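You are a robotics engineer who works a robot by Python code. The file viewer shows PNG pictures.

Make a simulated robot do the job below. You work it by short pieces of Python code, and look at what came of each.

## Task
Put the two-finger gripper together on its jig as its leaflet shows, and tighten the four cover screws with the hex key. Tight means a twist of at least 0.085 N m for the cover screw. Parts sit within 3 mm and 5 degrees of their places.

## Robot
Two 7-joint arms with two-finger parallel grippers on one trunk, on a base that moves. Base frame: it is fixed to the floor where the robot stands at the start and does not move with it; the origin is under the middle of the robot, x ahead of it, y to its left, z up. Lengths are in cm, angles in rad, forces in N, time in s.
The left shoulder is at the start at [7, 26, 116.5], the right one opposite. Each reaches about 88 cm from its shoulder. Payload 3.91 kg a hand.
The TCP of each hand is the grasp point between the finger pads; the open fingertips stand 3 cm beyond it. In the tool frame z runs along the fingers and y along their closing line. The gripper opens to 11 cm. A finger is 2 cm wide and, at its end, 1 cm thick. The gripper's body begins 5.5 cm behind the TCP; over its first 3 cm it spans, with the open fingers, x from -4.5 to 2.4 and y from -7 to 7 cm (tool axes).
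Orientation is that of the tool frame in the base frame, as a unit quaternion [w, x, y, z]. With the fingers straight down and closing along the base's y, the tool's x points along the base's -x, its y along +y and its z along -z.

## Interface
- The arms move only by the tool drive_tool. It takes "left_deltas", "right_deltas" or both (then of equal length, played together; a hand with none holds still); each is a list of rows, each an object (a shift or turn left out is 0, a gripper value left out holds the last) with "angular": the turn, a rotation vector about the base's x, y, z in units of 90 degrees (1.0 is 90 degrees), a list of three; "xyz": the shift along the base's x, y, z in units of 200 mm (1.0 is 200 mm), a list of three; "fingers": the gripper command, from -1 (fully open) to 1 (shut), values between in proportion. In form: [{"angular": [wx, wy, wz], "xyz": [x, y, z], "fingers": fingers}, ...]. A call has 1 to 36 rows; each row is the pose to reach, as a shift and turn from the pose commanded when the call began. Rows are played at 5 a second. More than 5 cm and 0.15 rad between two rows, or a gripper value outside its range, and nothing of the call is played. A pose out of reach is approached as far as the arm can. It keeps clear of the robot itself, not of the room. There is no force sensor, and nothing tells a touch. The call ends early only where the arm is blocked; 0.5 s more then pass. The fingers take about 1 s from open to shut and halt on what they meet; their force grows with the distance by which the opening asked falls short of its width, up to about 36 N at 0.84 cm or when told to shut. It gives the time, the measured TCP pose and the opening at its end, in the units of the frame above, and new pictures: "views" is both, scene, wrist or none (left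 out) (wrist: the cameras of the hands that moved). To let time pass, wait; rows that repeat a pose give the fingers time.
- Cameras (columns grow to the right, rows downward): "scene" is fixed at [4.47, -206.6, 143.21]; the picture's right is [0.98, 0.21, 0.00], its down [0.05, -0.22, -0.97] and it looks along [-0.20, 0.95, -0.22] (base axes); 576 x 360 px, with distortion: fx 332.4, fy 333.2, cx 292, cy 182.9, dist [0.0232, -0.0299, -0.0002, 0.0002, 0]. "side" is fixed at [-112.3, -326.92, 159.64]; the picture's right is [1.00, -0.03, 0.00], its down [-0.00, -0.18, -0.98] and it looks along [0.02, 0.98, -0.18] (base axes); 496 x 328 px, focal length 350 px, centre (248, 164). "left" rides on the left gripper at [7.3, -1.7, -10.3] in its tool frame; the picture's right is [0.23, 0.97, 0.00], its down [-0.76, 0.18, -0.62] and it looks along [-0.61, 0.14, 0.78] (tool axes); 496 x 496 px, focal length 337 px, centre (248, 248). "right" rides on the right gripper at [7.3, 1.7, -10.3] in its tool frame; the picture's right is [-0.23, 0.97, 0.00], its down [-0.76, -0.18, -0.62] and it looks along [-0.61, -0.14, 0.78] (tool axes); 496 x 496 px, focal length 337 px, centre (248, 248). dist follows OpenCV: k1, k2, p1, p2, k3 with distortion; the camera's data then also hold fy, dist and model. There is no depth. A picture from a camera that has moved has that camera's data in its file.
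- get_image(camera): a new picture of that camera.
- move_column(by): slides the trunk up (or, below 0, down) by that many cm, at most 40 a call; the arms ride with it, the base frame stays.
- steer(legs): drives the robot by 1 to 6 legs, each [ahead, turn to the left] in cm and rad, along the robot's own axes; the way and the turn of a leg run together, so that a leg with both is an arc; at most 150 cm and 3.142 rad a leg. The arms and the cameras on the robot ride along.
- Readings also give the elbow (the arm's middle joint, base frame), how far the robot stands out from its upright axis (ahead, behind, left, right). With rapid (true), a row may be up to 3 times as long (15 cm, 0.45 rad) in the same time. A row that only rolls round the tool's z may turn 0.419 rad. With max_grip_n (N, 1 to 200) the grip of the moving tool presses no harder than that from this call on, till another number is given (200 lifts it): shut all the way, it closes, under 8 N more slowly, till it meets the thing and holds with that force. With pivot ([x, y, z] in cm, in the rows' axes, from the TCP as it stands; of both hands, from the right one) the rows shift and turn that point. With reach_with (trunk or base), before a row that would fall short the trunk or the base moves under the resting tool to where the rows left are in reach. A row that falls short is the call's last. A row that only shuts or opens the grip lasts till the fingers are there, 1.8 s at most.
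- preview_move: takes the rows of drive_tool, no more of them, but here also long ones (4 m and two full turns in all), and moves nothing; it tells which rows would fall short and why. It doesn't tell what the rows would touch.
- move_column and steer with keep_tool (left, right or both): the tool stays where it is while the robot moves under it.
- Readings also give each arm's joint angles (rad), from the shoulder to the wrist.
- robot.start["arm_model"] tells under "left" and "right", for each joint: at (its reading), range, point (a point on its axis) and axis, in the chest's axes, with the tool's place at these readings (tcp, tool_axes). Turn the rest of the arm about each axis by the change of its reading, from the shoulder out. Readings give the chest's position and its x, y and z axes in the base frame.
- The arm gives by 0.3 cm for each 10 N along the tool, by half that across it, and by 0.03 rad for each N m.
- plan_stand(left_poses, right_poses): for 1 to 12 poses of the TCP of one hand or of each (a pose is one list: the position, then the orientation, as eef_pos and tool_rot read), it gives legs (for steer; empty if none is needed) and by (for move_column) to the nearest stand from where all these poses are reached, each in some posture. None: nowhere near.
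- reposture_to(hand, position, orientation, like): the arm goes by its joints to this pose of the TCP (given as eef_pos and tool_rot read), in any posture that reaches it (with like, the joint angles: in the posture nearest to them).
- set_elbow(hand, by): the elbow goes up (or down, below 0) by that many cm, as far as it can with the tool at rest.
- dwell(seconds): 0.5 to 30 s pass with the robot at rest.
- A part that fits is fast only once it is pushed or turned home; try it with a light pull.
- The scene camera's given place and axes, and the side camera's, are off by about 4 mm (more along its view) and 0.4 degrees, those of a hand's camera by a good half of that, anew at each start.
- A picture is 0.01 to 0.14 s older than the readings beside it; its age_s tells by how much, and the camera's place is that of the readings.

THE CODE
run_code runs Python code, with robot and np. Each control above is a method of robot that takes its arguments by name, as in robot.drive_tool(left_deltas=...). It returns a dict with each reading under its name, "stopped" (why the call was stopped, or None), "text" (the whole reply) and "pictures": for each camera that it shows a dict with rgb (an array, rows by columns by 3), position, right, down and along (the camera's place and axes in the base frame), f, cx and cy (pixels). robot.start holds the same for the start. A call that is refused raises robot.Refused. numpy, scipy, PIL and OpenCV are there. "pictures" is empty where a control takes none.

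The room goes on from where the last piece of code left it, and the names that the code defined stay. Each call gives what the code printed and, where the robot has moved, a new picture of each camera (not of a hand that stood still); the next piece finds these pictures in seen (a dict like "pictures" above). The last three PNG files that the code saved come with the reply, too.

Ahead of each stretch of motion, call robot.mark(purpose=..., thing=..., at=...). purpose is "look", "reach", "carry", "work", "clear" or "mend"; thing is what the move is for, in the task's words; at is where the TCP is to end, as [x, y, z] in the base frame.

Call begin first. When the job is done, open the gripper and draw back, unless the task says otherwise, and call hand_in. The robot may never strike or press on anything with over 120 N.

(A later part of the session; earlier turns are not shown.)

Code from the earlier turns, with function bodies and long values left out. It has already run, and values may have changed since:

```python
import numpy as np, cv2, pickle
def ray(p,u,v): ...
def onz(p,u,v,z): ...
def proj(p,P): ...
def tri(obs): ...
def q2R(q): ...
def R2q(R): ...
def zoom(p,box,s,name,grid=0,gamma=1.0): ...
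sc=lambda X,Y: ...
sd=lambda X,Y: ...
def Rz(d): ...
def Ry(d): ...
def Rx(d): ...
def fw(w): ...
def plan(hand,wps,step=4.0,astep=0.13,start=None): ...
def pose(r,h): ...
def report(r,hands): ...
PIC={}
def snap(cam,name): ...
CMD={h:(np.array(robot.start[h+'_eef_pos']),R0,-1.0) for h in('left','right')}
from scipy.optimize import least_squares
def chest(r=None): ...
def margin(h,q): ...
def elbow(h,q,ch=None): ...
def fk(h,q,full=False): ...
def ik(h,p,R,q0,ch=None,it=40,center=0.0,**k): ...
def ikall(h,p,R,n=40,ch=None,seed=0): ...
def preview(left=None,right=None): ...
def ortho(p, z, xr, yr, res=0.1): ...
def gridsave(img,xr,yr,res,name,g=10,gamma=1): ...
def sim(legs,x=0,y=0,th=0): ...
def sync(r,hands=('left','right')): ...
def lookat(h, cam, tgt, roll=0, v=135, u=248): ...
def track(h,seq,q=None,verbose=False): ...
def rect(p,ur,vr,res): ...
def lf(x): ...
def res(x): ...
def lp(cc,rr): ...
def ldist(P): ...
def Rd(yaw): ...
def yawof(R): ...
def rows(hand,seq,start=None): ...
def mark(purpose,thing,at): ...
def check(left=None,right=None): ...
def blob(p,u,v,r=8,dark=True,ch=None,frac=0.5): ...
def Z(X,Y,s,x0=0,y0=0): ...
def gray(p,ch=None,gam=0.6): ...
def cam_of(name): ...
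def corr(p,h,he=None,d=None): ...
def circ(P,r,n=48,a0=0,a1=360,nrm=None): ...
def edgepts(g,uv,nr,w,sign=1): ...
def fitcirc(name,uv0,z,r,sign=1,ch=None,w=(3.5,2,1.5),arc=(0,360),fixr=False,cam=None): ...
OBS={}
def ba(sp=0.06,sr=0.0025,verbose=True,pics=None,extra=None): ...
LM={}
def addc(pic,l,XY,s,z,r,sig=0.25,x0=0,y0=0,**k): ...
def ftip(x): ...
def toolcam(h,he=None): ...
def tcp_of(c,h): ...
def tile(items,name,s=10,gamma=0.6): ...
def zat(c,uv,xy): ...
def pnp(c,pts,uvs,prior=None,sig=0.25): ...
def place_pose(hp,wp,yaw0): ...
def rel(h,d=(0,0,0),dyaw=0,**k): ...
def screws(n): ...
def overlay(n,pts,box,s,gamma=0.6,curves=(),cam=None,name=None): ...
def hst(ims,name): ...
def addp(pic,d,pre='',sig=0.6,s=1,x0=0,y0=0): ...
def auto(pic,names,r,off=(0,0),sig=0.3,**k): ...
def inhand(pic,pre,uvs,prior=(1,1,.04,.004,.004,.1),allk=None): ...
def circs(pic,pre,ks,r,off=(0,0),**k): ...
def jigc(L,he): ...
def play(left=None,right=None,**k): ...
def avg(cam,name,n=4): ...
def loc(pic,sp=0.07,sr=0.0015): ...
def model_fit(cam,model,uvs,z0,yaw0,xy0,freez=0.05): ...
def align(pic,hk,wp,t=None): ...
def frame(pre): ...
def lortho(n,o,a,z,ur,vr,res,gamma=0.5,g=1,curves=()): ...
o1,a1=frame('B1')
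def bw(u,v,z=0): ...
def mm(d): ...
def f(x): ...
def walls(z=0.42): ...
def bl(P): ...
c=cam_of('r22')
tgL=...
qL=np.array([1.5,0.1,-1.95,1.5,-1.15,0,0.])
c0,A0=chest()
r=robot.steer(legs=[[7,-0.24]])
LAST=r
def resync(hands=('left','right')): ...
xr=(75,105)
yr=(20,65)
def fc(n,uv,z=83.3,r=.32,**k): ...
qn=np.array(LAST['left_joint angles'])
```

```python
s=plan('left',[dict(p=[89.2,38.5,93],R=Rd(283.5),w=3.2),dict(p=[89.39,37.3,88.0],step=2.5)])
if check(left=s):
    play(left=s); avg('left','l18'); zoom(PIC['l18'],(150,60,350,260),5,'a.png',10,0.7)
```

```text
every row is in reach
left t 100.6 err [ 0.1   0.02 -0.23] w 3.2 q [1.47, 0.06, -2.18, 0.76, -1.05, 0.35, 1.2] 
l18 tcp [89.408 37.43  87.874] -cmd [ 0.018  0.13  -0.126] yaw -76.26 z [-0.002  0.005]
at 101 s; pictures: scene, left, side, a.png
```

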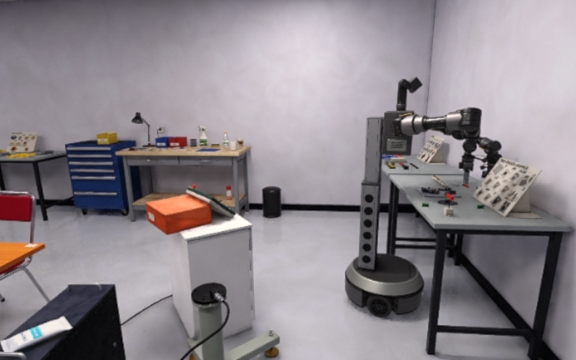

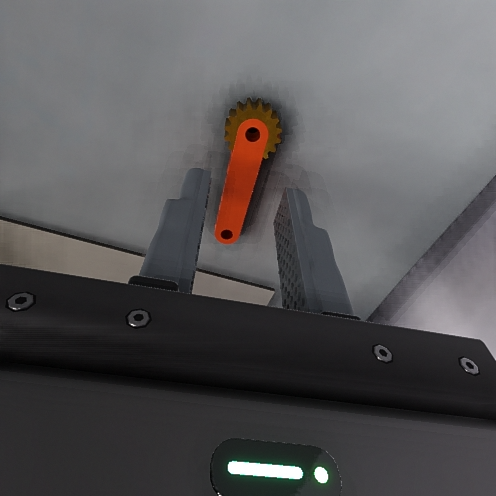

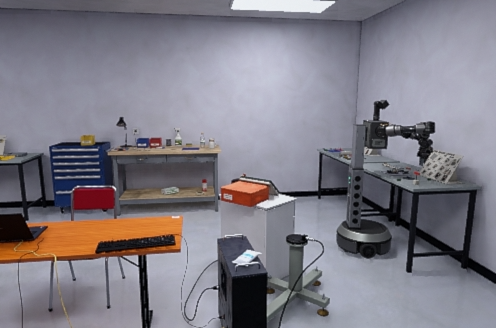

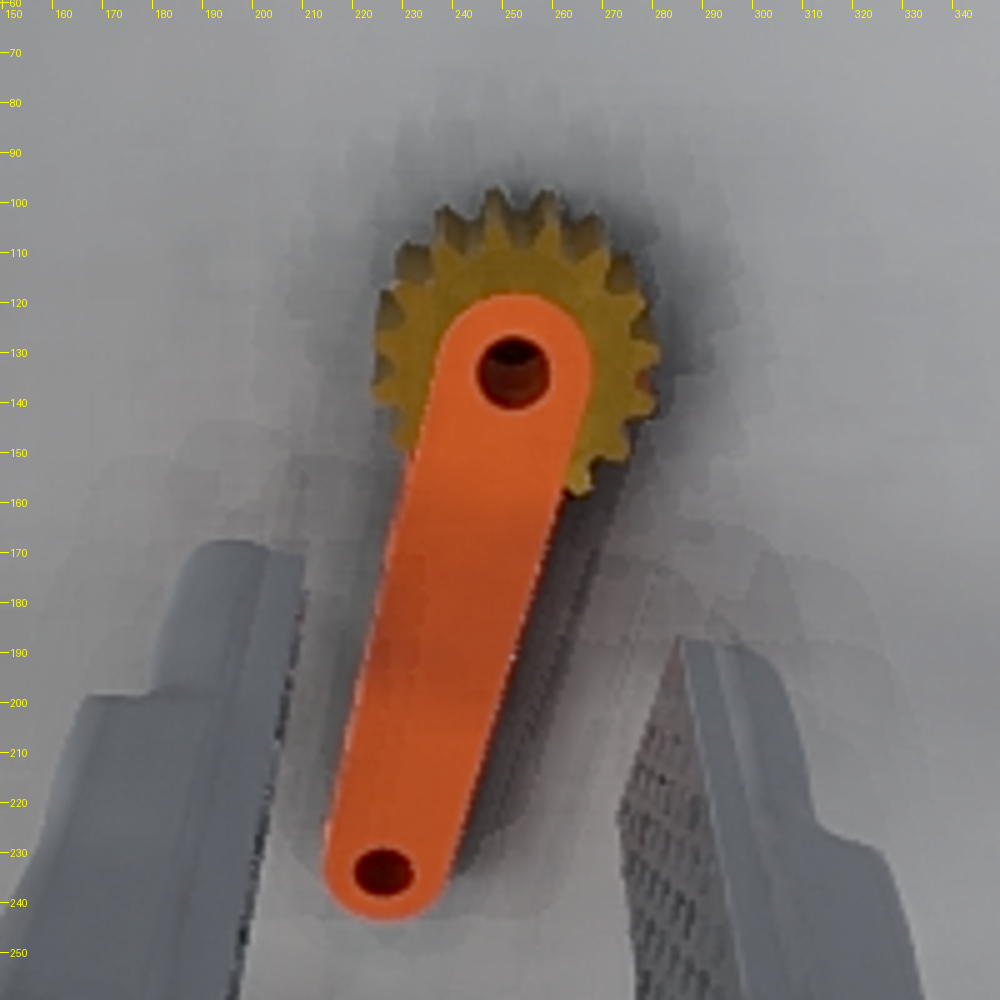

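```python
def linkfit(n,uva,uvb,z=83.25,ch=[1,0,0],r=.315):
    c=cam_of(n); qa=fitcirc(n,uva,z,r,ch=ch); qb=fitcirc(n,uvb,z,r,ch=ch); A=onz(c,*qa[0],z); B=onz(c,*qb[0],z)
    print(n,'a',qa[0],round(qa[1],3),round(qa[2],2),'b',qb[0],round(qb[1],3),round(qb[2],2),A,B,'len %.3f'%np.linalg.norm(A-B)); return A,B,qa[0],qb[0]
def grasp_link(n,A,B,along,zt,h='left'):
    t,R=tcp_of(cam_of(n),h); e=(B-A)/np.linalg.norm(B-A); g=A+e*along; g[2]=zt; dy=(np.degrees(np.arctan2(e[1],e[0]))-yawof(R)+180)%360-180; print('move',g-t,dy)
    play(**{h:plan(h,[rel(h,g-t,dy,step=1.5),dict(w=0)])})
A,B,_,_=linkfit('l18',(252,134),(226,234))
grasp_link('l18',A,B,2.7,85.2); avg('left','l19')
A2,B2,ua,ub=linkfit('l19',proj(cam_of('l19'),A),proj(cam_of('l19'),B))
zoom(PIC['l19'],(170,90,320,290),4,'a.png',10,0.7)
```

```text
l18 a [252.267 134.359] 0.331 0.09 b [226.271 234.124] 0.326 0.11 [88.714 39.679 83.25 ] [90.011 34.034 83.25 ] len 5.791
move [-0.09  -0.383 -2.674] -0.7949714401998449
left t 102.1 err [-0.04 -0.04 -0.05] w 1.36 q [1.41, 0.02, -2.22, 0.65, -1.01, 0.38, 1.17] 
l19 tcp [89.357 36.982 85.242] -cmd [ 0.057  0.065 -0.084] yaw -77.02 z [-0.002  0.003]
l19 a [258.841 149.109] 0.329 0.1 b [229.262 259.305] 0.332 0.12 [88.725 39.653 83.25 ] [90.003 34.032 83.25 ] len 5.765
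at 102 s; pictures: scene, left, side, a.png
```

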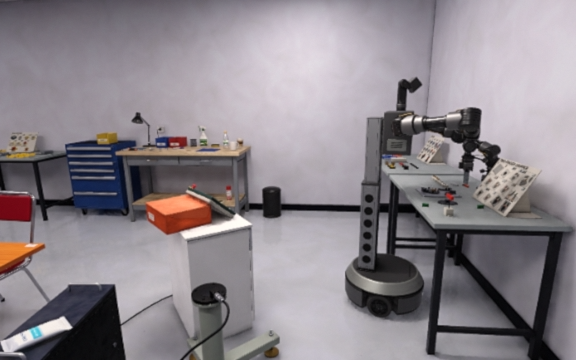

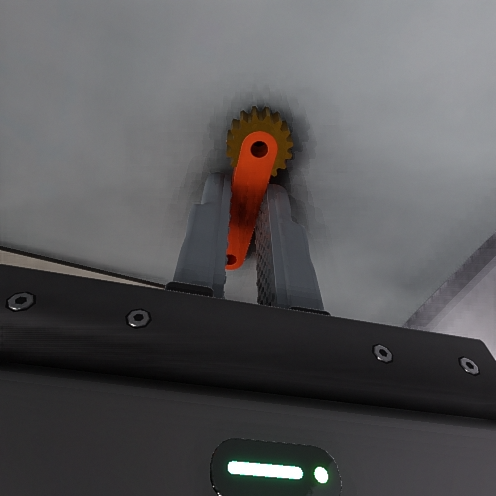

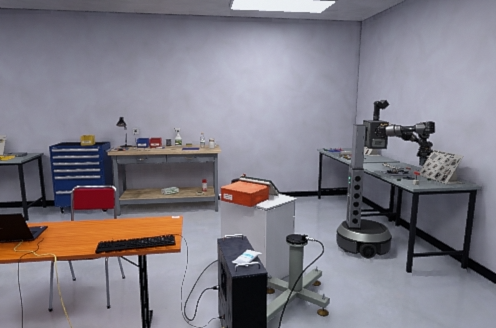

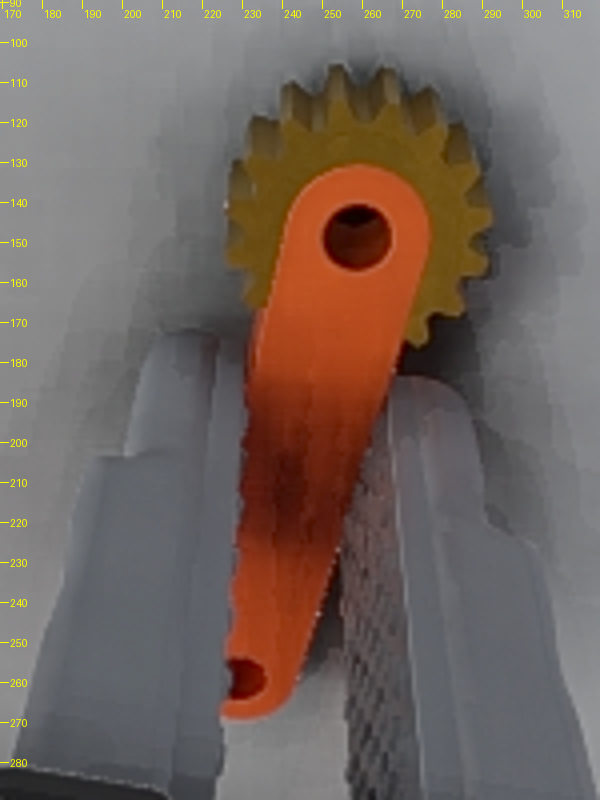

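```python
def linkhold(n,ua,ub,h='left',L=5.78,zc=83.25,sz=0.07):
    c=cam_of(n); t,R=tcp_of(c,h)
    s=least_squares(lambda z:[(np.linalg.norm(onz(c,*ua,z[0])-onz(c,*ub,z[0]))-L)/0.02,(z[0]-zc)/sz],[zc]); z=s.x[0]
    H=dict(a=R.inv().apply(onz(c,*ua,z)-t),b=R.inv().apply(onz(c,*ub,z)-t)); print('z',z,H); return H
HOLD=linkhold('l19',ua,ub)
def link_pose(pa,pb,yaw0,key=('a','b')):
    # first point exact, second gives the direction
    e=np.array(pb)-pa; hh=Rd(0).apply(HOLD[key[1]]-HOLD[key[0]]); y=np.degrees(np.arctan2(e[1],e[0])-np.arctan2(hh[1],hh[0])); y=yaw0+(y-yaw0+180)%360-180
    return (np.array(pa)-Rd(y).apply(HOLD[key[0]]))[:2],y
xy,yw=link_pose(LM['B1pIL'],LM['F1tI'],31); print(xy,yw,np.linalg.norm((LM['B1pIL']-LM['F1tI'])[:2]))
zh=85.92+0.45+HOLD['a'][2]+1.2
y0=yawof(CMD['left'][1])%360
s=plan('left',[rel('left',[-0.3,0.3,3],step=1.5),dict(p=[85,40,91],rv=[0,0,np.radians(-15)]),dict(p=[76,41,92],rv=[0,0,np.radians(-55)]),dict(p=[xy[0]+1,xy[1]+.3,zh+1.2],rv=[0,0,np.radians(yw-y0+85)]),dict(p=[*xy,zh],R=Rd(yw))],astep=0.148)
print(len(s),track('left',s))
if check(left=s):
    mark('carry','gear link',[*xy,87.1]); play(left=s); avg('left','l20')
    overlay('l20',{l:LM[l] for l in LM if l[:2] in('Jt','B1','Js','A1','F1')},(60,0,460,300),3,gamma=.55,name='a.png')
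```

```text
z 83.22601139803305 {'a': array([ 2.729, -0.011,  2.026]), 'b': array([-3.047, -0.028,  2.005])}
[57.049 36.957] 31.70090869404811 5.7588872807029325
34 (array([ 1.547,  0.181, -2.172,  2.232, -1.084, -0.377, -2.058]), np.float64(0.27608453635267294), np.float64(0.0020535269074868495))
every row is in reach
left t 109.3 err [ 0.    0.07 -0.07] w 1.35 q [1.56, 0.17, -2.2, 2.22, -1.04, -0.37, -2.06] 
l20 tcp [57.106 36.986 89.421] -cmd [ 0.057  0.029 -0.175] yaw 31.69 z [-0.004  0.   ]
at 109 s; pictures: scene, left, side, a.png
```

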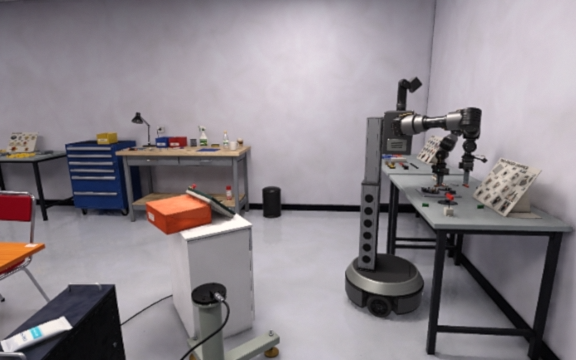

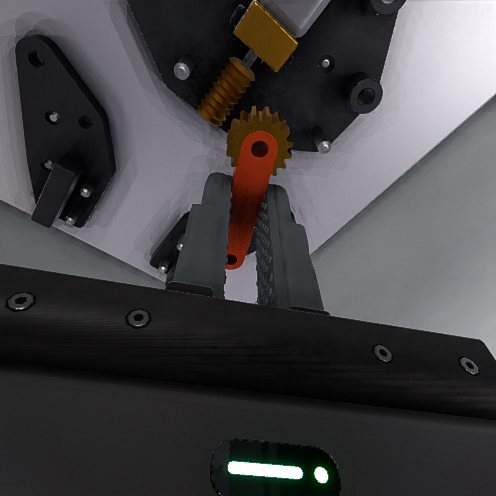

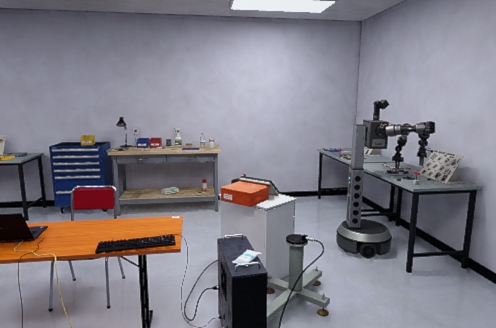

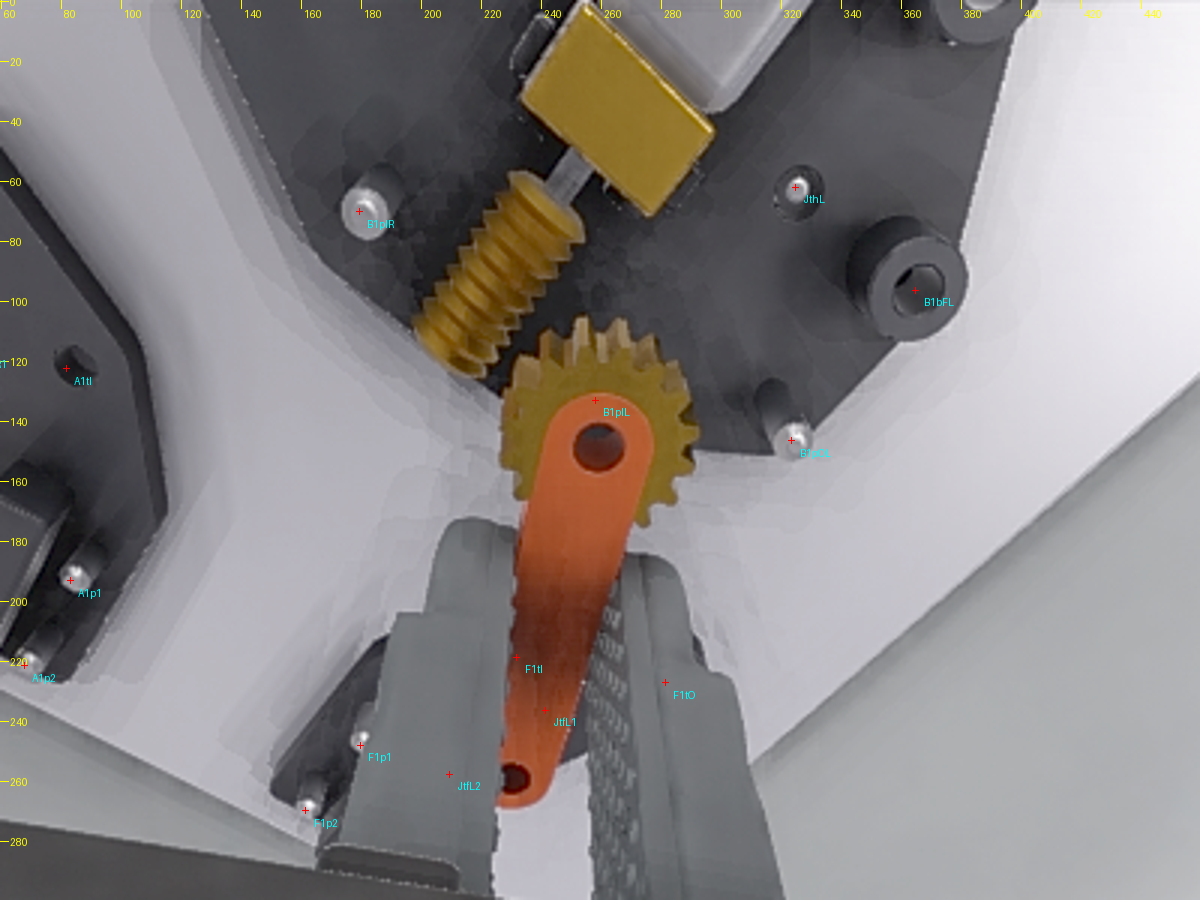

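```python
addp('l20',{'B1pIR':(365,213),'B1pOL':(793,440),'JthL':(797,189),'B1bFL':(918,289),'F1p2':(309,808)},'',0.35,3,60,0); addp('l20',{'A1tI':(75,365),'A1p1':(76,578)},'',0.7,3,60,0); loc('l20')
qa=fitcirc('l20',ua,87.4,.325,ch=[1,0,0]); print(qa[0]-ua)
def link_align(pic,pa,pb):
    h='left' if pic[0]=='l' else 'right'; t,R=tcp_of(cam_of(pic),h)
    A=t+R.apply(HOLD['a']);B=t+R.apply(HOLD['b']); e=B-A; f=np.array(pb)-pa
    dy=np.degrees(np.arctan2(f[1],f[0])-np.arctan2(e[1],e[0])); dy=(dy+180)%360-180
    # the hole meets the pin at the link's underside
    Ab=t+R.apply(HOLD['a']+[0,0,1.2]); d=(np.array(pa)-(t+Rz(dy).apply(Ab-t)))[:2]; print('under',Ab,'shift',d,'dyaw %.2f'%dy); return d,dy,Ab[2]
d,dy,zb=link_align('l20',LM['B1pIL'],LM['F1tI'])
play(left=plan('left',[rel('left',[*d,-0.1],dy),rel('left',[*d,85.3-zb],dy,step=0.3)])); avg('left','l21')
overlay('l21',{l:LM[l] for l in LM if l[:2] in('Jt','B1','Js','A1','F1')},(150,20,400,280),4,gamma=.55,name='a.png');
```

```text
loc l20 [ 0.018 -0.065  0.103] [-0.01 -0.    0.01] res {'B1pIR': 0.24, 'B1pOL': 0.19, 'JthL': 0.41, 'B1bFL': 0.5, 'F1p2': 0.18, 'A1tI': 1.32, 'A1p1': 0.29} tcp [57.125 36.921 89.524] -cmd [ 0.076 -0.036 -0.072]
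[ 0.306 -0.207]
under [54.796 35.478 86.307] shift [-0.063  0.035] dyaw -0.00
left t 110.7 err [-0.02 -0.04 -0.15] w 1.35 q [1.54, 0.17, -2.21, 2.2, -1.04, -0.39, -2.08] 
l21 tcp [57.087 36.982 88.499] -cmd [ 0.1  -0.01 -0.09] yaw 31.85 z [-0.005  0.001]
at 111 s; pictures: scene, left, side, a.png
```

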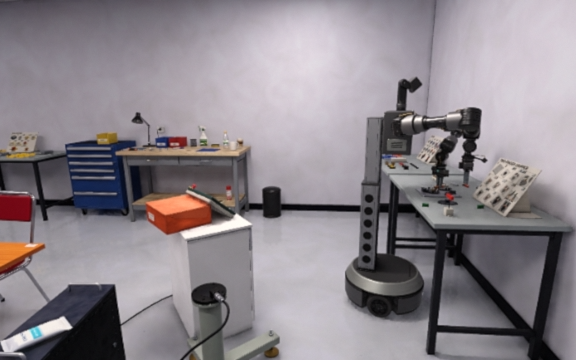

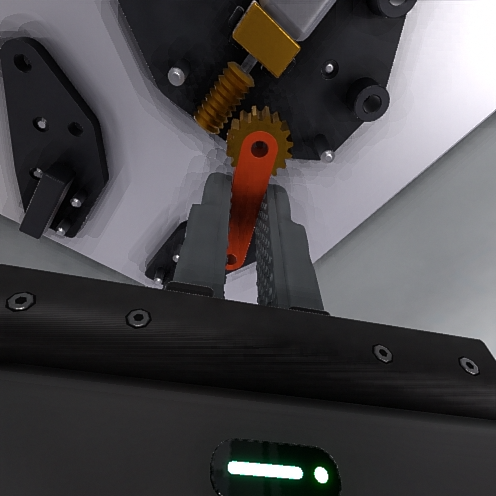

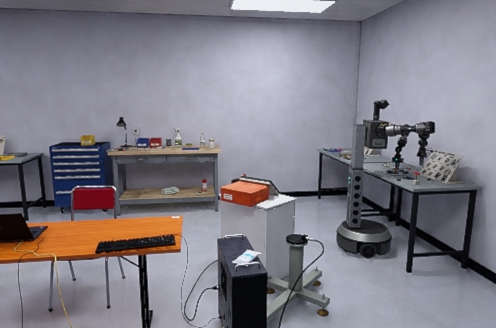

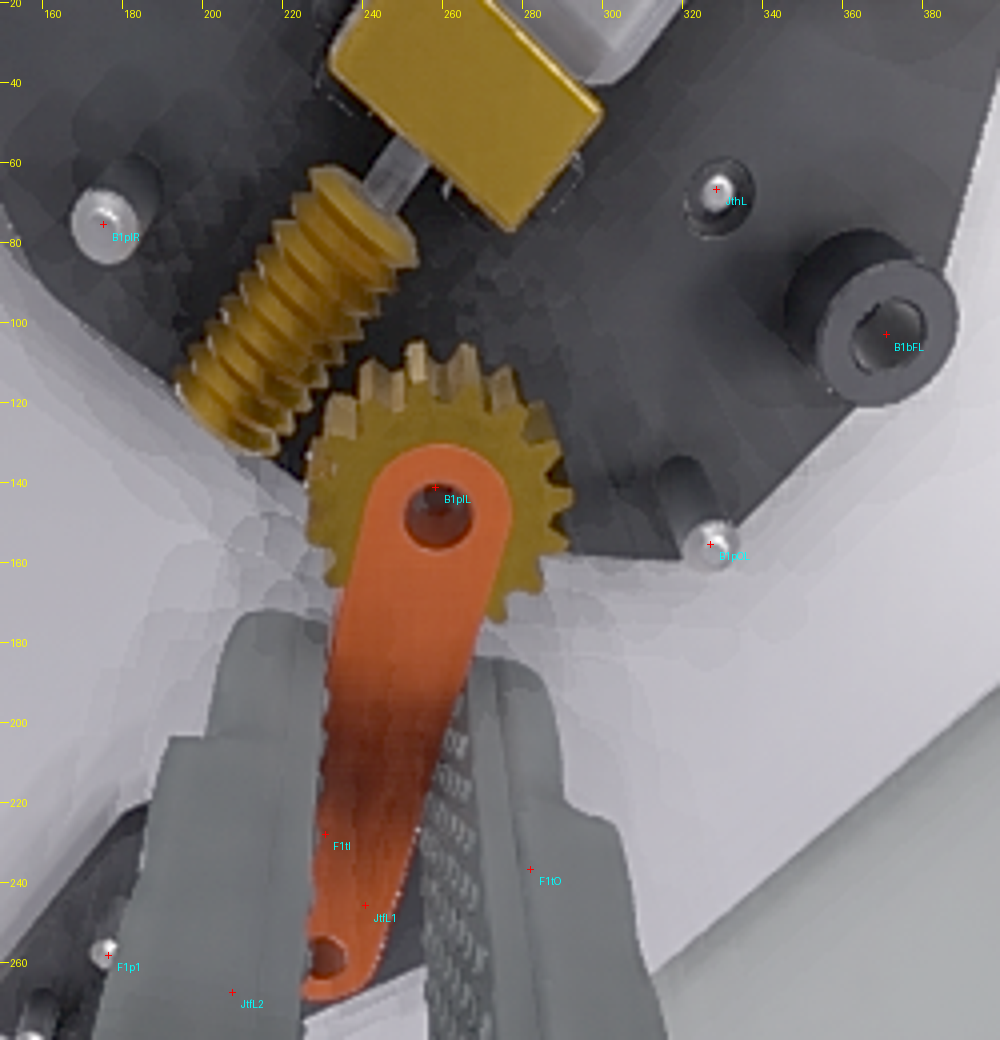

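```python
addp('l21',{'B1pIR':(105,227),'B1pOL':(714,545),'JthL':(718,193),'B1bFL':(887,334)},'',0.35,4,150,20); loc('l21')
d,dy,zb=link_align('l21',LM['B1pIL'],LM['F1tI'])
play(left=plan('left',[rel('left',[*d,83.87-zb-0.15],dy,step=0.3,hold=1)])); avg('left','l22')
overlay('l22',{l:LM[l] for l in LM if l[:2] in('Jt','B1','Js','A1','F1')},(150,20,400,280),4,gamma=.55,name='a.png');
```

```text
loc l21 [ 0.004 -0.029 -0.003] [-0.    0.01 -0.01] res {'B1pIR': 0.22, 'B1pOL': 0.51, 'JthL': 0.6, 'B1bFL': 0.6} tcp [57.09  36.953 88.495] -cmd [ 0.104 -0.039 -0.094]
under [54.763 35.506 85.279] shift [-0.026  0.002] dyaw -0.13
left t 112.1 err [-0.03 -0.06  0.14] w 1.35 q [1.5, 0.17, -2.22, 2.17, -1.03, -0.42, -2.11] 
l22 tcp [56.955 36.93  87.087] -cmd [-0.006 -0.064  0.057] yaw 31.91 z [-0.002 -0.004]
at 112 s; pictures: scene, left, side, a.png
```

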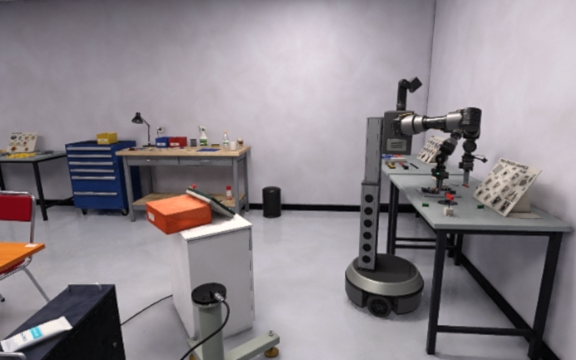

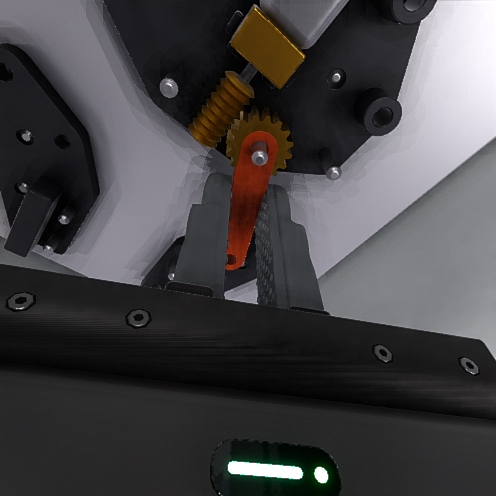

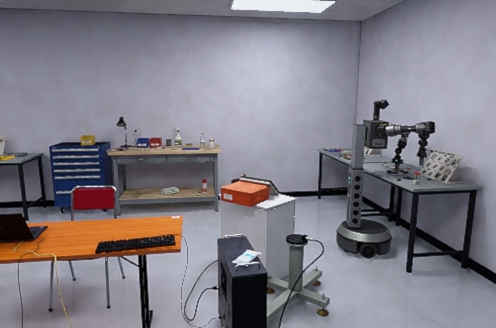

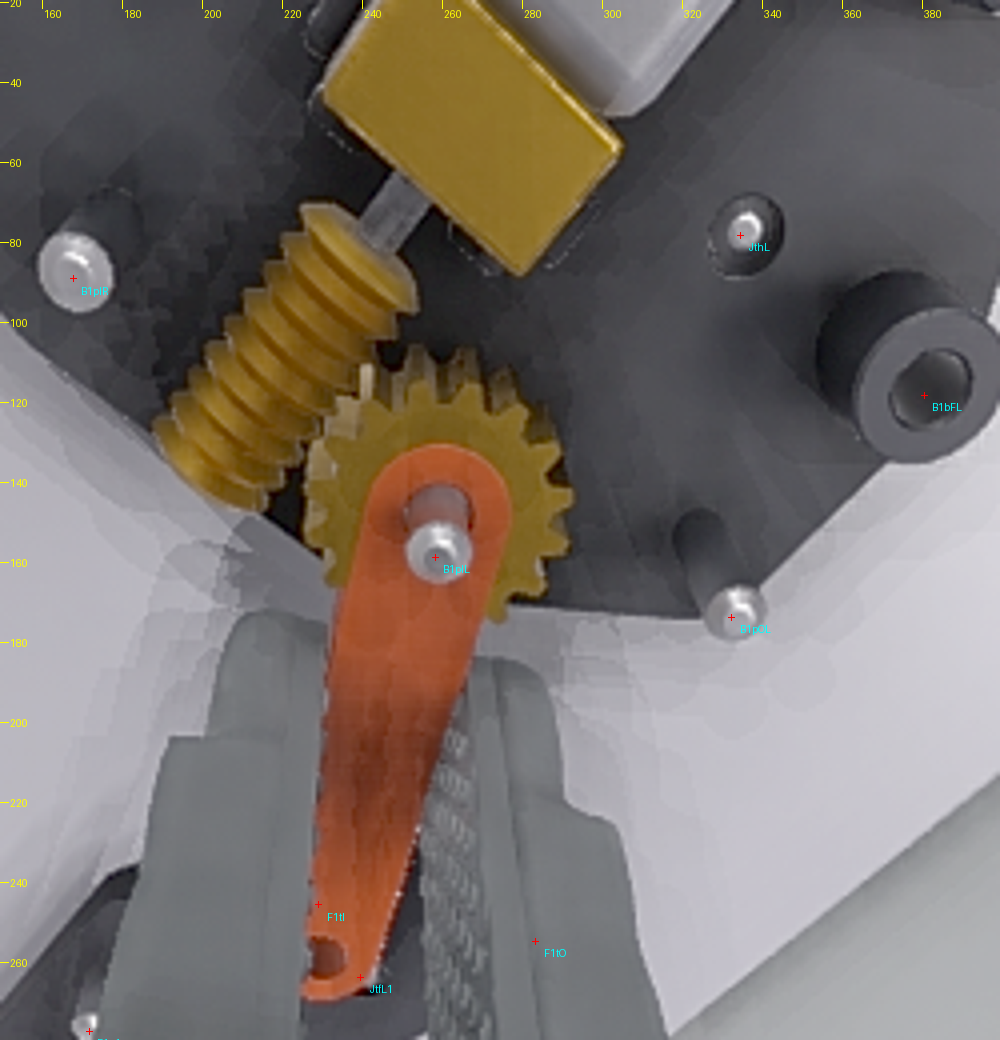

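```python
addp('l22',{'B1pIR':(76,272),'B1pOL':(736,613),'JthL':(745,230),'B1bFL':(930,389),'B1pIL':(439,553)},'',0.35,4,150,20); loc('l22')
d,dy,zb=link_align('l22',LM['B1pIL'],LM['F1tI'])
mark('clear','gear link',[60,39,93])
play(left=plan('left',[rel('left',[0,0,0.1],w=2.4),dict(w=2.4),rel('left',[0,0,2.5],step=1.5),dict(p=[63,42,93],R=Rd(45),w=3.2)])); avg('left','l23')
A=np.array([79.97,61.31,83.25]);B=np.array([80.92,55.62,83.25]); e=(A-B)/np.linalg.norm(A-B); y1=np.degrees(np.arctan2(e[1],e[0])); g=B+e*3.0
mark('reach','gear link',[g[0],g[1],85.2])
play(left=plan('left',[dict(p=[g[0]-2,g[1]-2,91],R=Rd(y1-6)),dict(p=[g[0],g[1],88.0],R=Rd(y1),step=2.5)])); avg('left','l24')
a=overlay('l23',{l:LM[l] for l in LM if l[:2] in('Jt','B1','Js','A1','F1')},(100,0,400,240),4,gamma=.55); b=overlay('l24',[A,B],(170,60,330,260),4,gamma=.7); hst([a,b],'a.png')
```

```text
loc l22 [ 0.061  0.009 -0.016] [-0. -0. -0.] res {'B1pIR': 0.07, 'B1pOL': 0.09, 'JthL': 0.15, 'B1bFL': 0.25, 'B1pIL': 0.13} tcp [57.016 36.939 87.07 ] -cmd [ 0.055 -0.055  0.041]
under [54.698 35.474 83.856] shift [0.041 0.031] dyaw -0.21
left t 114.0 err [ 0.04 -0.05 -0.09] w 3.16 q [1.67, 0.39, -2.2, 2.2, -1.02, -0.26, -2.09] 
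l23 tcp [63.062 42.043 92.865] -cmd [ 0.062  0.043 -0.135] yaw 44.86 z [-0.    -0.007]
left t 116.2 err [ 0.03 -0.03 -0.09] w 3.16 q [1.55, 0.71, -2.15, 1.5, -0.98, 0.02, -2.04] 
l24 tcp [80.442 58.672 87.83 ] -cmd [ 0.016  0.093 -0.17 ] yaw 99.29 z [0.002 0.002]
at 116 s; pictures: scene, left, side, a.png
```

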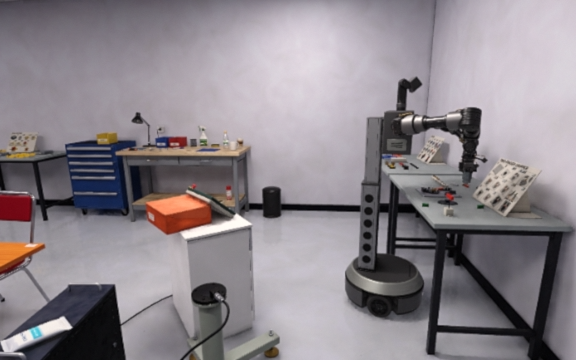

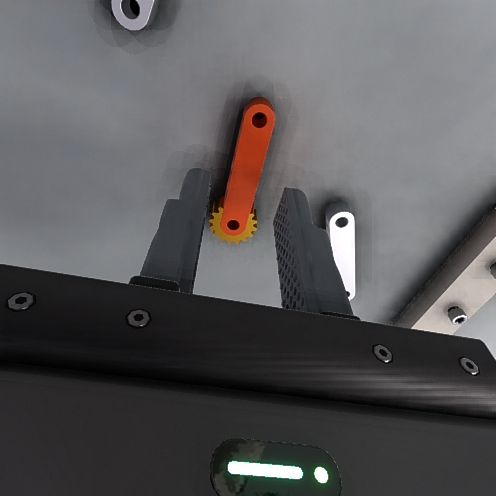

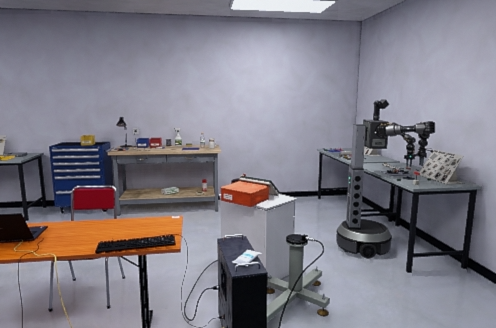

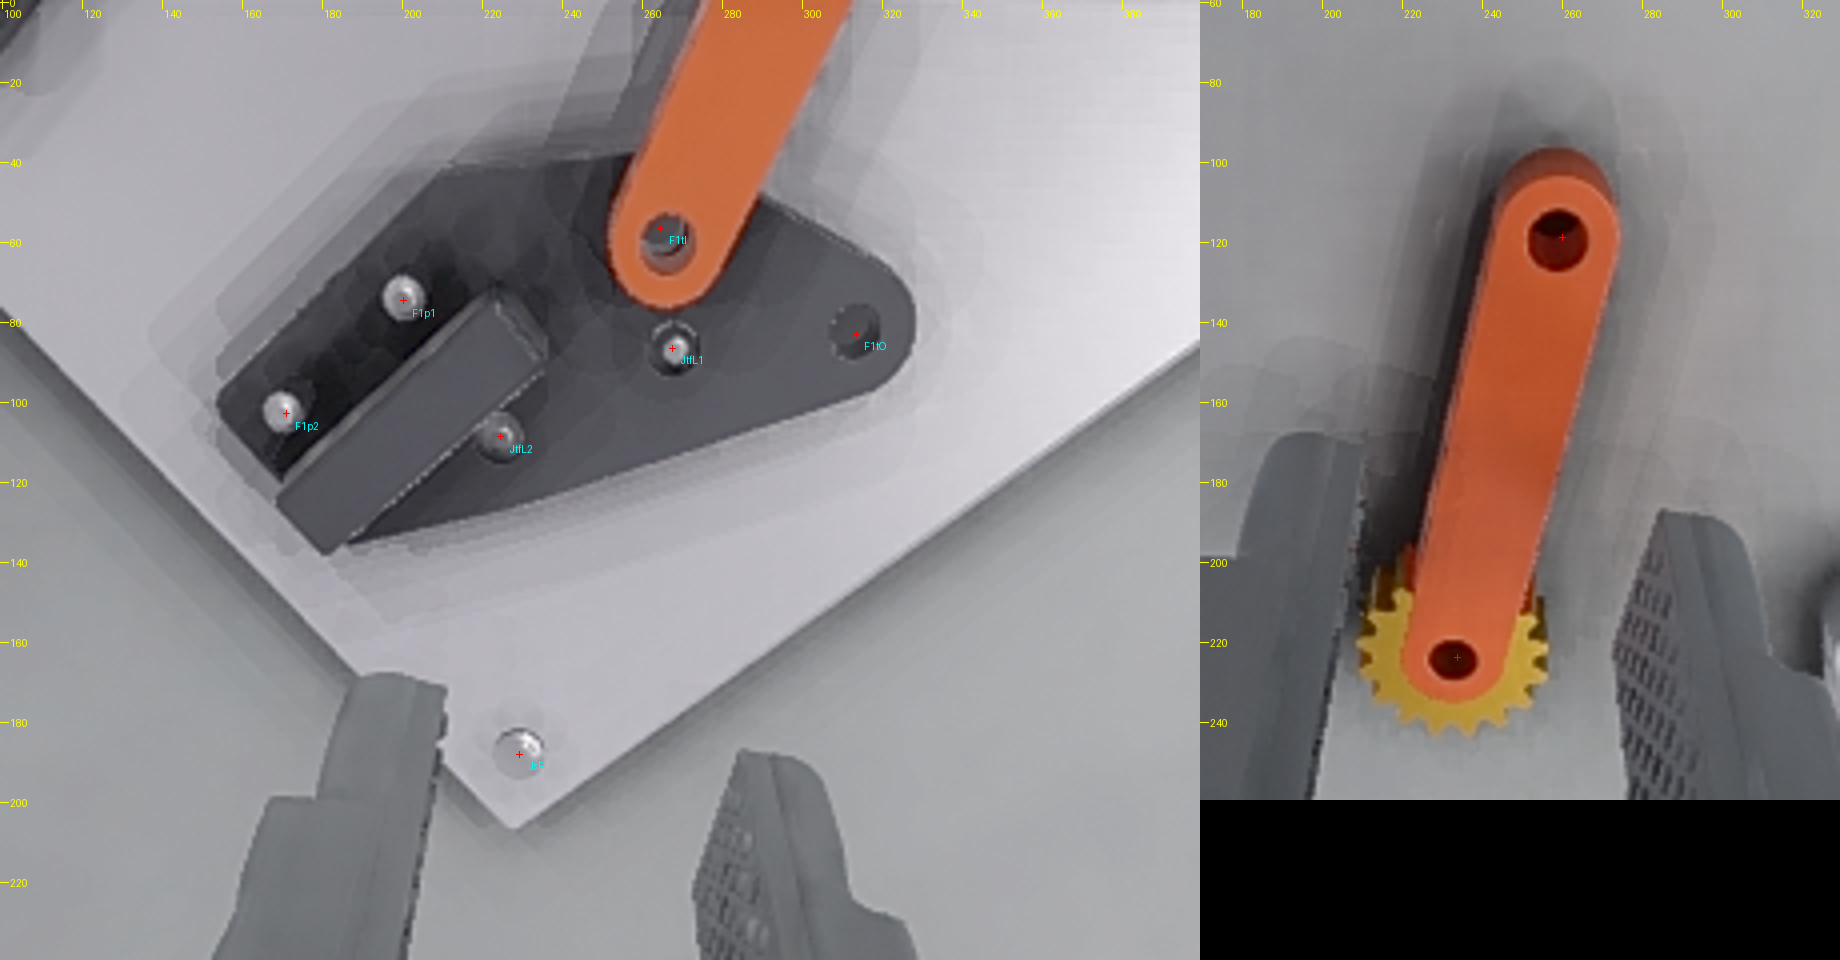

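```python
addp('l23',{'F1p1':(403,297),'F1p2':(282,412),'JtfL1':(675,349),'JtfL2':(503,437),'JsFL':(519,753),'F1tO':(854,331)},'',0.4,4,100,0); loc('l23')
q=fitcirc('l23',Z(668,245,4,100,0),85.07,.325,ch=[1,-1,0]); LM['K1b']=onz(cam_of('l23'),*q[0],85.07); OBS['l23','K1b']=(*q[0],.3); print(q,LM['K1b']-LM['F1tI'])
B,A,_,_=linkfit('l24',(258.5,119.5),(232.8,224.3))
grasp_link('l24',B,A,3.0,85.2); avg('left','l25')
B2,A2,ub,ua=linkfit('l25',proj(cam_of('l25'),B),proj(cam_of('l25'),A))
HOLD=linkhold('l25',ua,ub)
xy,yw=link_pose(LM['B1pIR'],LM['A1tI'],161); print(xy,yw,np.linalg.norm((LM['B1pIR']-LM['A1tI'])[:2]))
overlay('l25',[A2,B2],(170,90,320,290),4,gamma=.7,name='a.png');
```

```text
loc l23 [ 0.012  0.019 -0.032] [-0.  0.  0.] res {'F1p1': 0.51, 'F1p2': 0.84, 'JtfL1': 1.01, 'JtfL2': 0.79, 'JsFL': 0.1, 'F1tO': 0.67} tcp [63.074 42.061 92.833] -cmd [ 0.074  0.061 -0.167]
(array([266.501,  60.705]), np.float64(0.29094002552426745), 0.0976619745510664, 48) [-0.027  0.031  1.19 ]
l24 a [259.006 119.912] 0.334 0.09 b [232.819 224.636] 0.326 0.08 [80.947 55.681 83.25 ] [80.002 61.382 83.25 ] len 5.779
move [ 0.015 -0.032 -2.63 ] 0.12243060724608767
left t 117.7 err [ 0.18  0.04 -0.08] w 1.36 q [1.49, 0.69, -2.15, 1.44, -0.94, 0.02, -2.06] 
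l25 tcp [80.616 58.599 85.164] -cmd [ 0.175  0.052 -0.205] yaw 99.77 z [-0.002  0.001]
l25 a [261.58 143.05] 0.336 0.09 b [230.752 255.458] 0.33 0.12 [81.112 55.613 83.25 ] [80.168 61.282 83.25 ] len 5.747
z 83.19849044164792 {'a': array([-2.76, -0.01,  1.97]), 'b': array([3.011, 0.022, 1.961])}
[57.796 30.764] 161.55597870038667 5.814507812020384
at 118 s; pictures: scene, left, side, a.png
```

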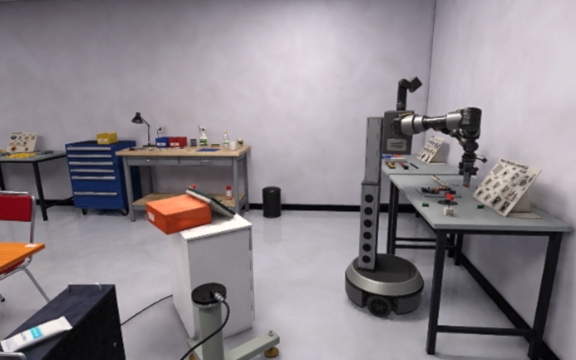

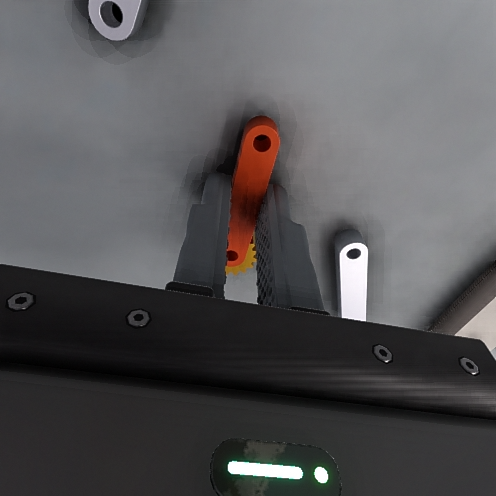

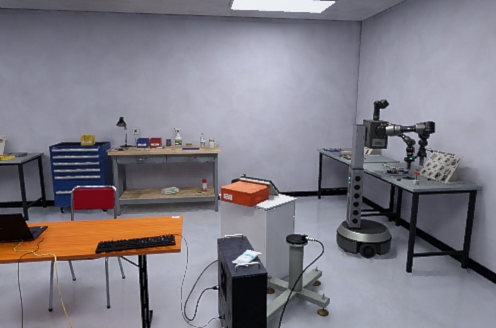

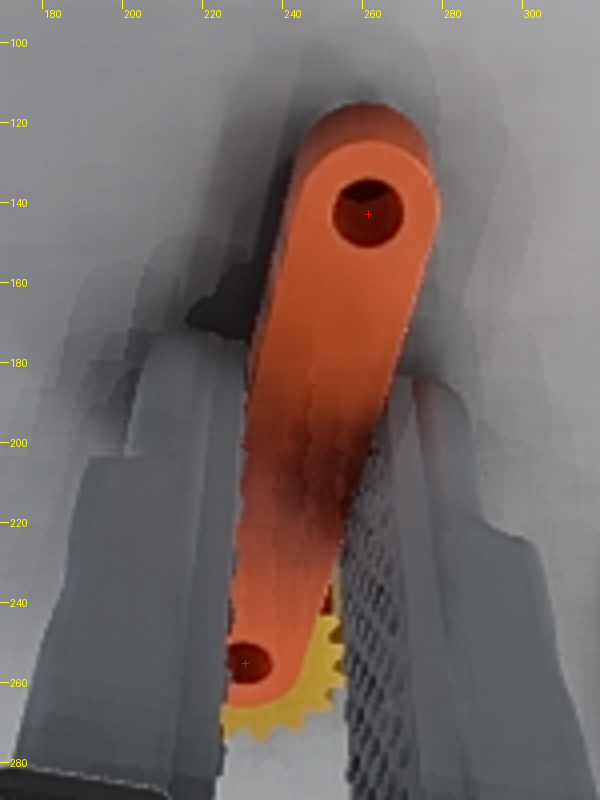

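```python
zh=85.92+0.45+HOLD['a'][2]+1.2
s=plan('left',[rel('left',[-0.2,-0.2,3],step=1.5),dict(p=[77,54,91.5],R=Rd(108)),dict(p=[xy[0]+1.5,xy[1]+2,zh+1.5],R=Rd(yw-4),step=4.5),dict(p=[*xy,zh],R=Rd(yw))])
mark('carry','gear link',[*xy,87.1]); play(left=s); avg('left','l26')
overlay('l26',{l:LM[l] for l in LM if l[:2] in('Jt','B1','Js','A1','F1','K1')},(100,0,496,300),3,gamma=.55,name='a.png');
```

```text
left t 120.8 err [-0.03  0.05  0.07] w 1.35 q [1.46, 0.08, -2.01, 2.07, -1.22, -0.31, 0.2] 
l26 tcp [57.833 30.741 89.612] -cmd [ 0.037 -0.023  0.071] yaw 161.26 z [0.001 0.001]
at 121 s; pictures: scene, left, side, a.png
```

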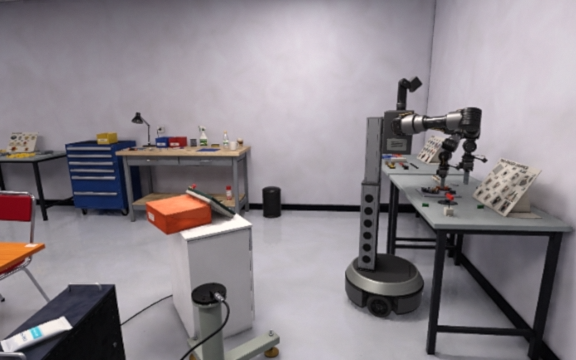

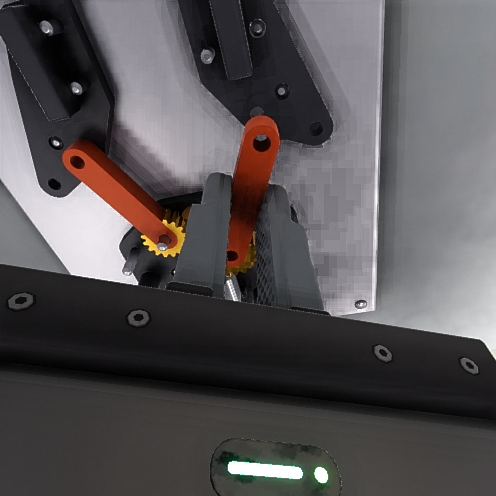

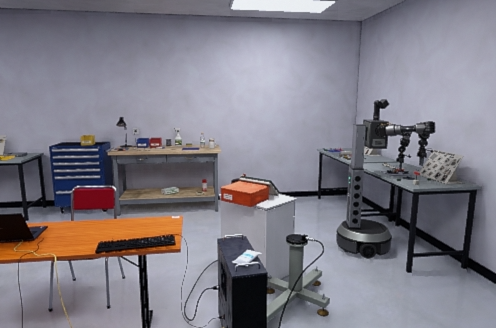

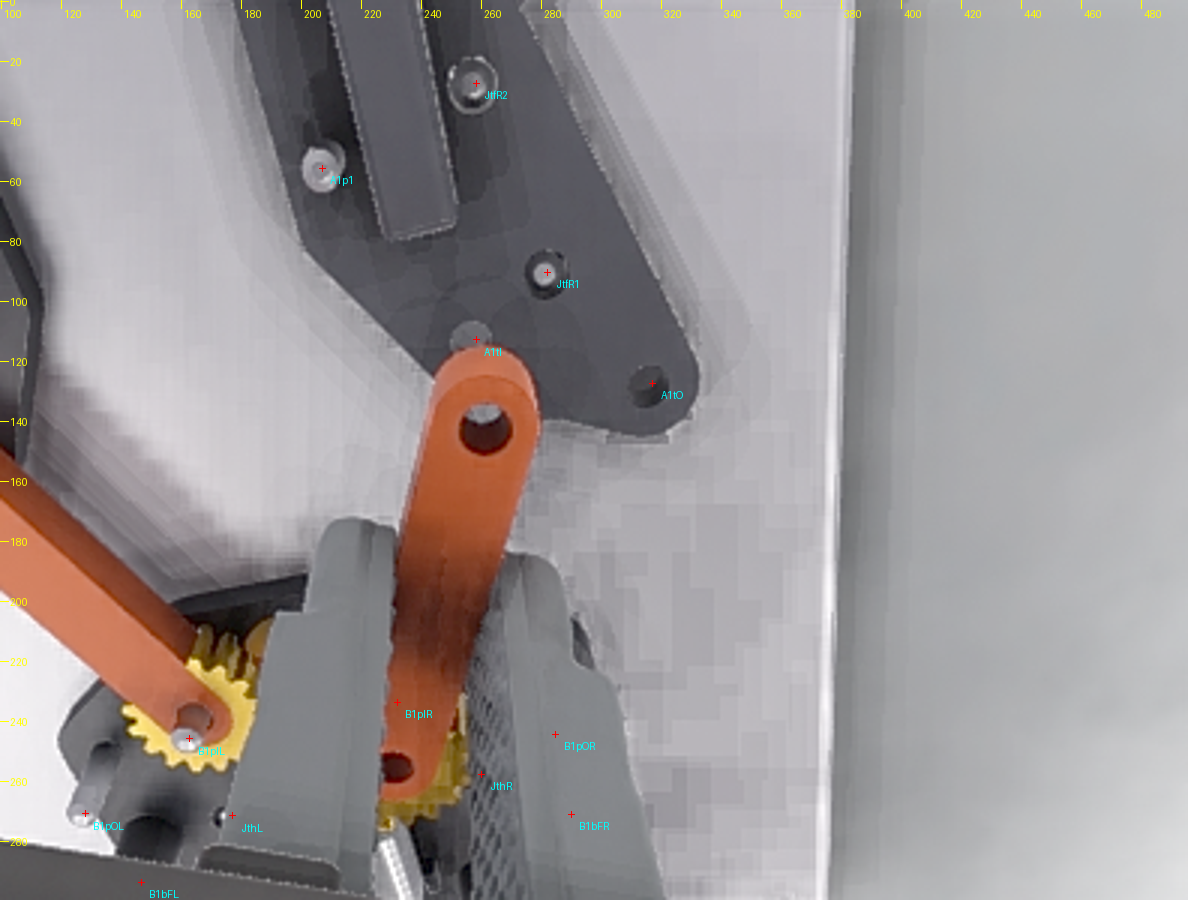

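```python
addp('l26',{'JtfR2':(473,86),'JtfR1':(544,274),'A1p1':(322,171),'A1tO':(648,386),'B1pIL':(186,740),'B1pOL':(82,815)},'',0.35,3,100,0); addp('l26',{'JsNR':(361,303.5)},'',0.8); loc('l26')
print(fitcirc('l26',ub,87.6,.33,ch=[1,-1,0])[0]-ub)
d,dy,zb=link_align('l26',LM['B1pIR'],LM['A1tI'])
play(left=plan('left',[rel('left',[*d,-0.1],dy),rel('left',[*d,85.3-zb],dy,step=0.3)])); avg('left','l27')
overlay('l27',{l:LM[l] for l in LM if l[:2] in('Jt','B1','Js','A1','F1','K1')},(100,0,400,300),3,gamma=.55,name='a.png');
```

```text
loc l26 [ 0.036 -0.048  0.   ] [-0.   -0.    0.03] res {'JtfR2': 0.11, 'JtfR1': 0.17, 'A1p1': 0.97, 'A1tO': 0.49, 'B1pIL': 0.29, 'B1pOL': 0.23, 'JsNR': 0.44} tcp [57.869 30.693 89.612] -cmd [ 0.072 -0.071  0.072]
[-0.257 -0.99 ]
under [55.262 31.59  86.439] shift [-0.076  0.069] dyaw 0.27
left t 122.3 err [ 0.11  0.03 -0.17] w 1.35 q [1.43, 0.09, -2.03, 2.04, -1.21, -0.33, 0.18] 
l27 tcp [57.761 30.852 88.308] -cmd [ 0.041  0.018 -0.093] yaw 161.83 z [0.002 0.001]
at 122 s; pictures: scene, left, side, a.png
```

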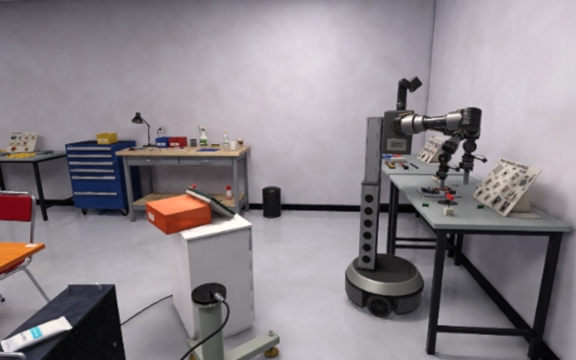

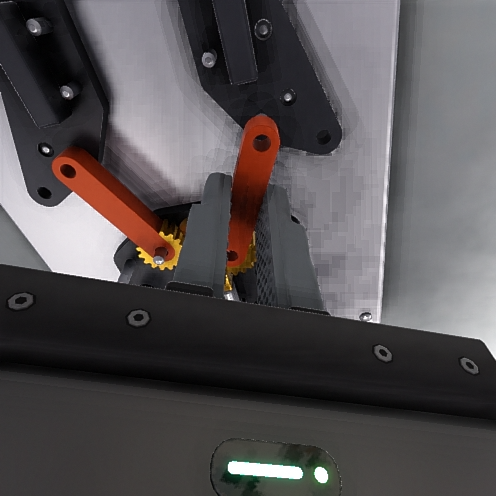

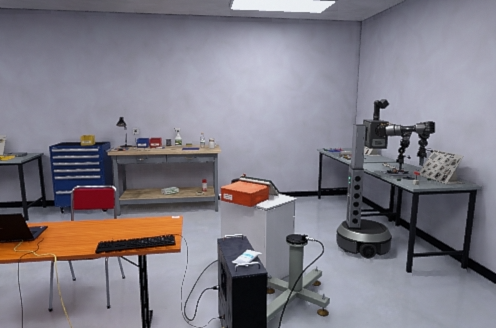

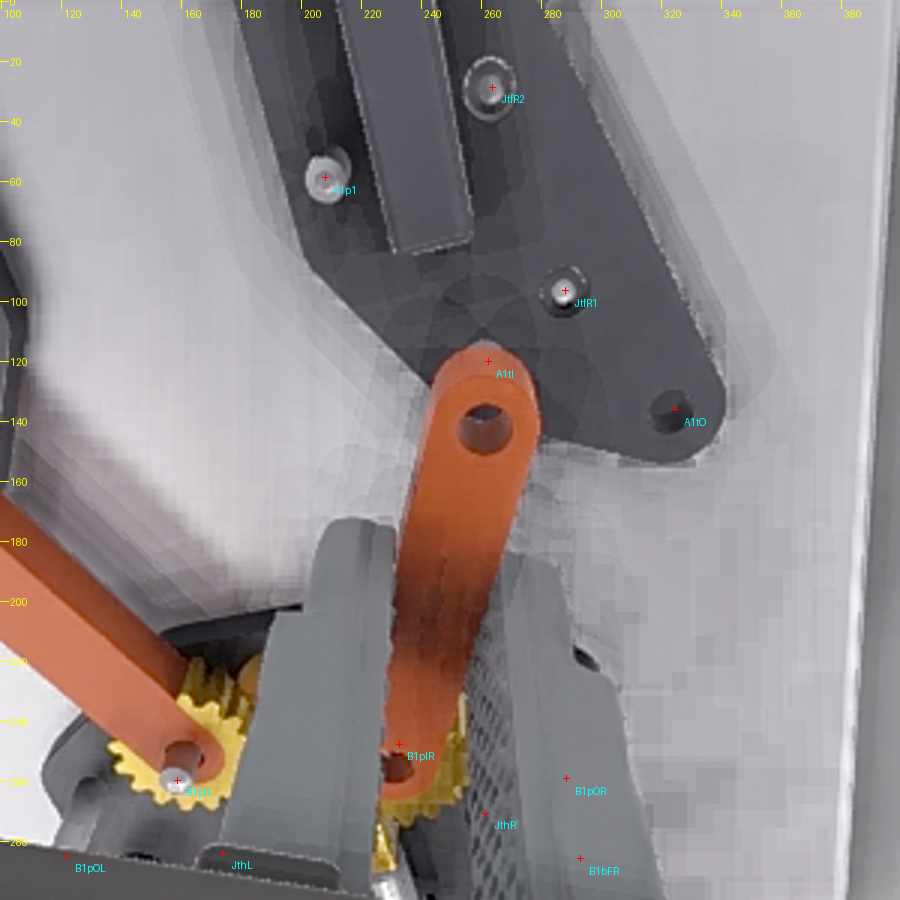

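```python
addp('l27',{'JtfR2':(490,90),'JtfR1':(564,292),'A1p1':(326,180),'A1tO':(671,411),'B1pIL':(176,779)},'',0.35,3,100,0); loc('l27')
d,dy,zb=link_align('l27',LM['B1pIR'],LM['A1tI'])
play(left=plan('left',[rel('left',[*(d*.5),83.87-zb-0.15],dy,step=0.3,hold=1)])); avg('left','l28')
overlay('l28',{l:LM[l] for l in LM if l[:2] in('Jt','B1','Js','A1','F1','K1')},(100,0,400,300),3,gamma=.55,name='a.png');
```

```text
loc l27 [ 0.037 -0.024  0.059] [-0.   -0.    0.02] res {'JtfR2': 0.1, 'JtfR1': 0.21, 'A1p1': 0.72, 'A1tO': 0.67, 'B1pIL': 0.32} tcp [57.799 30.827 88.367] -cmd [ 0.078 -0.006 -0.034]
under [55.185 31.7   85.193] shift [-0.008 -0.066] dyaw -0.29
left t 123.6 err [0.01 0.05 0.14] w 1.35 q [1.4, 0.08, -2.04, 2.01, -1.19, -0.35, 0.14] 
l28 tcp [57.817 30.728 86.982] -cmd [ 0.1   -0.072  0.054] yaw 161.68 z [0.001 0.001]
at 124 s; pictures: scene, left, side, a.png
```

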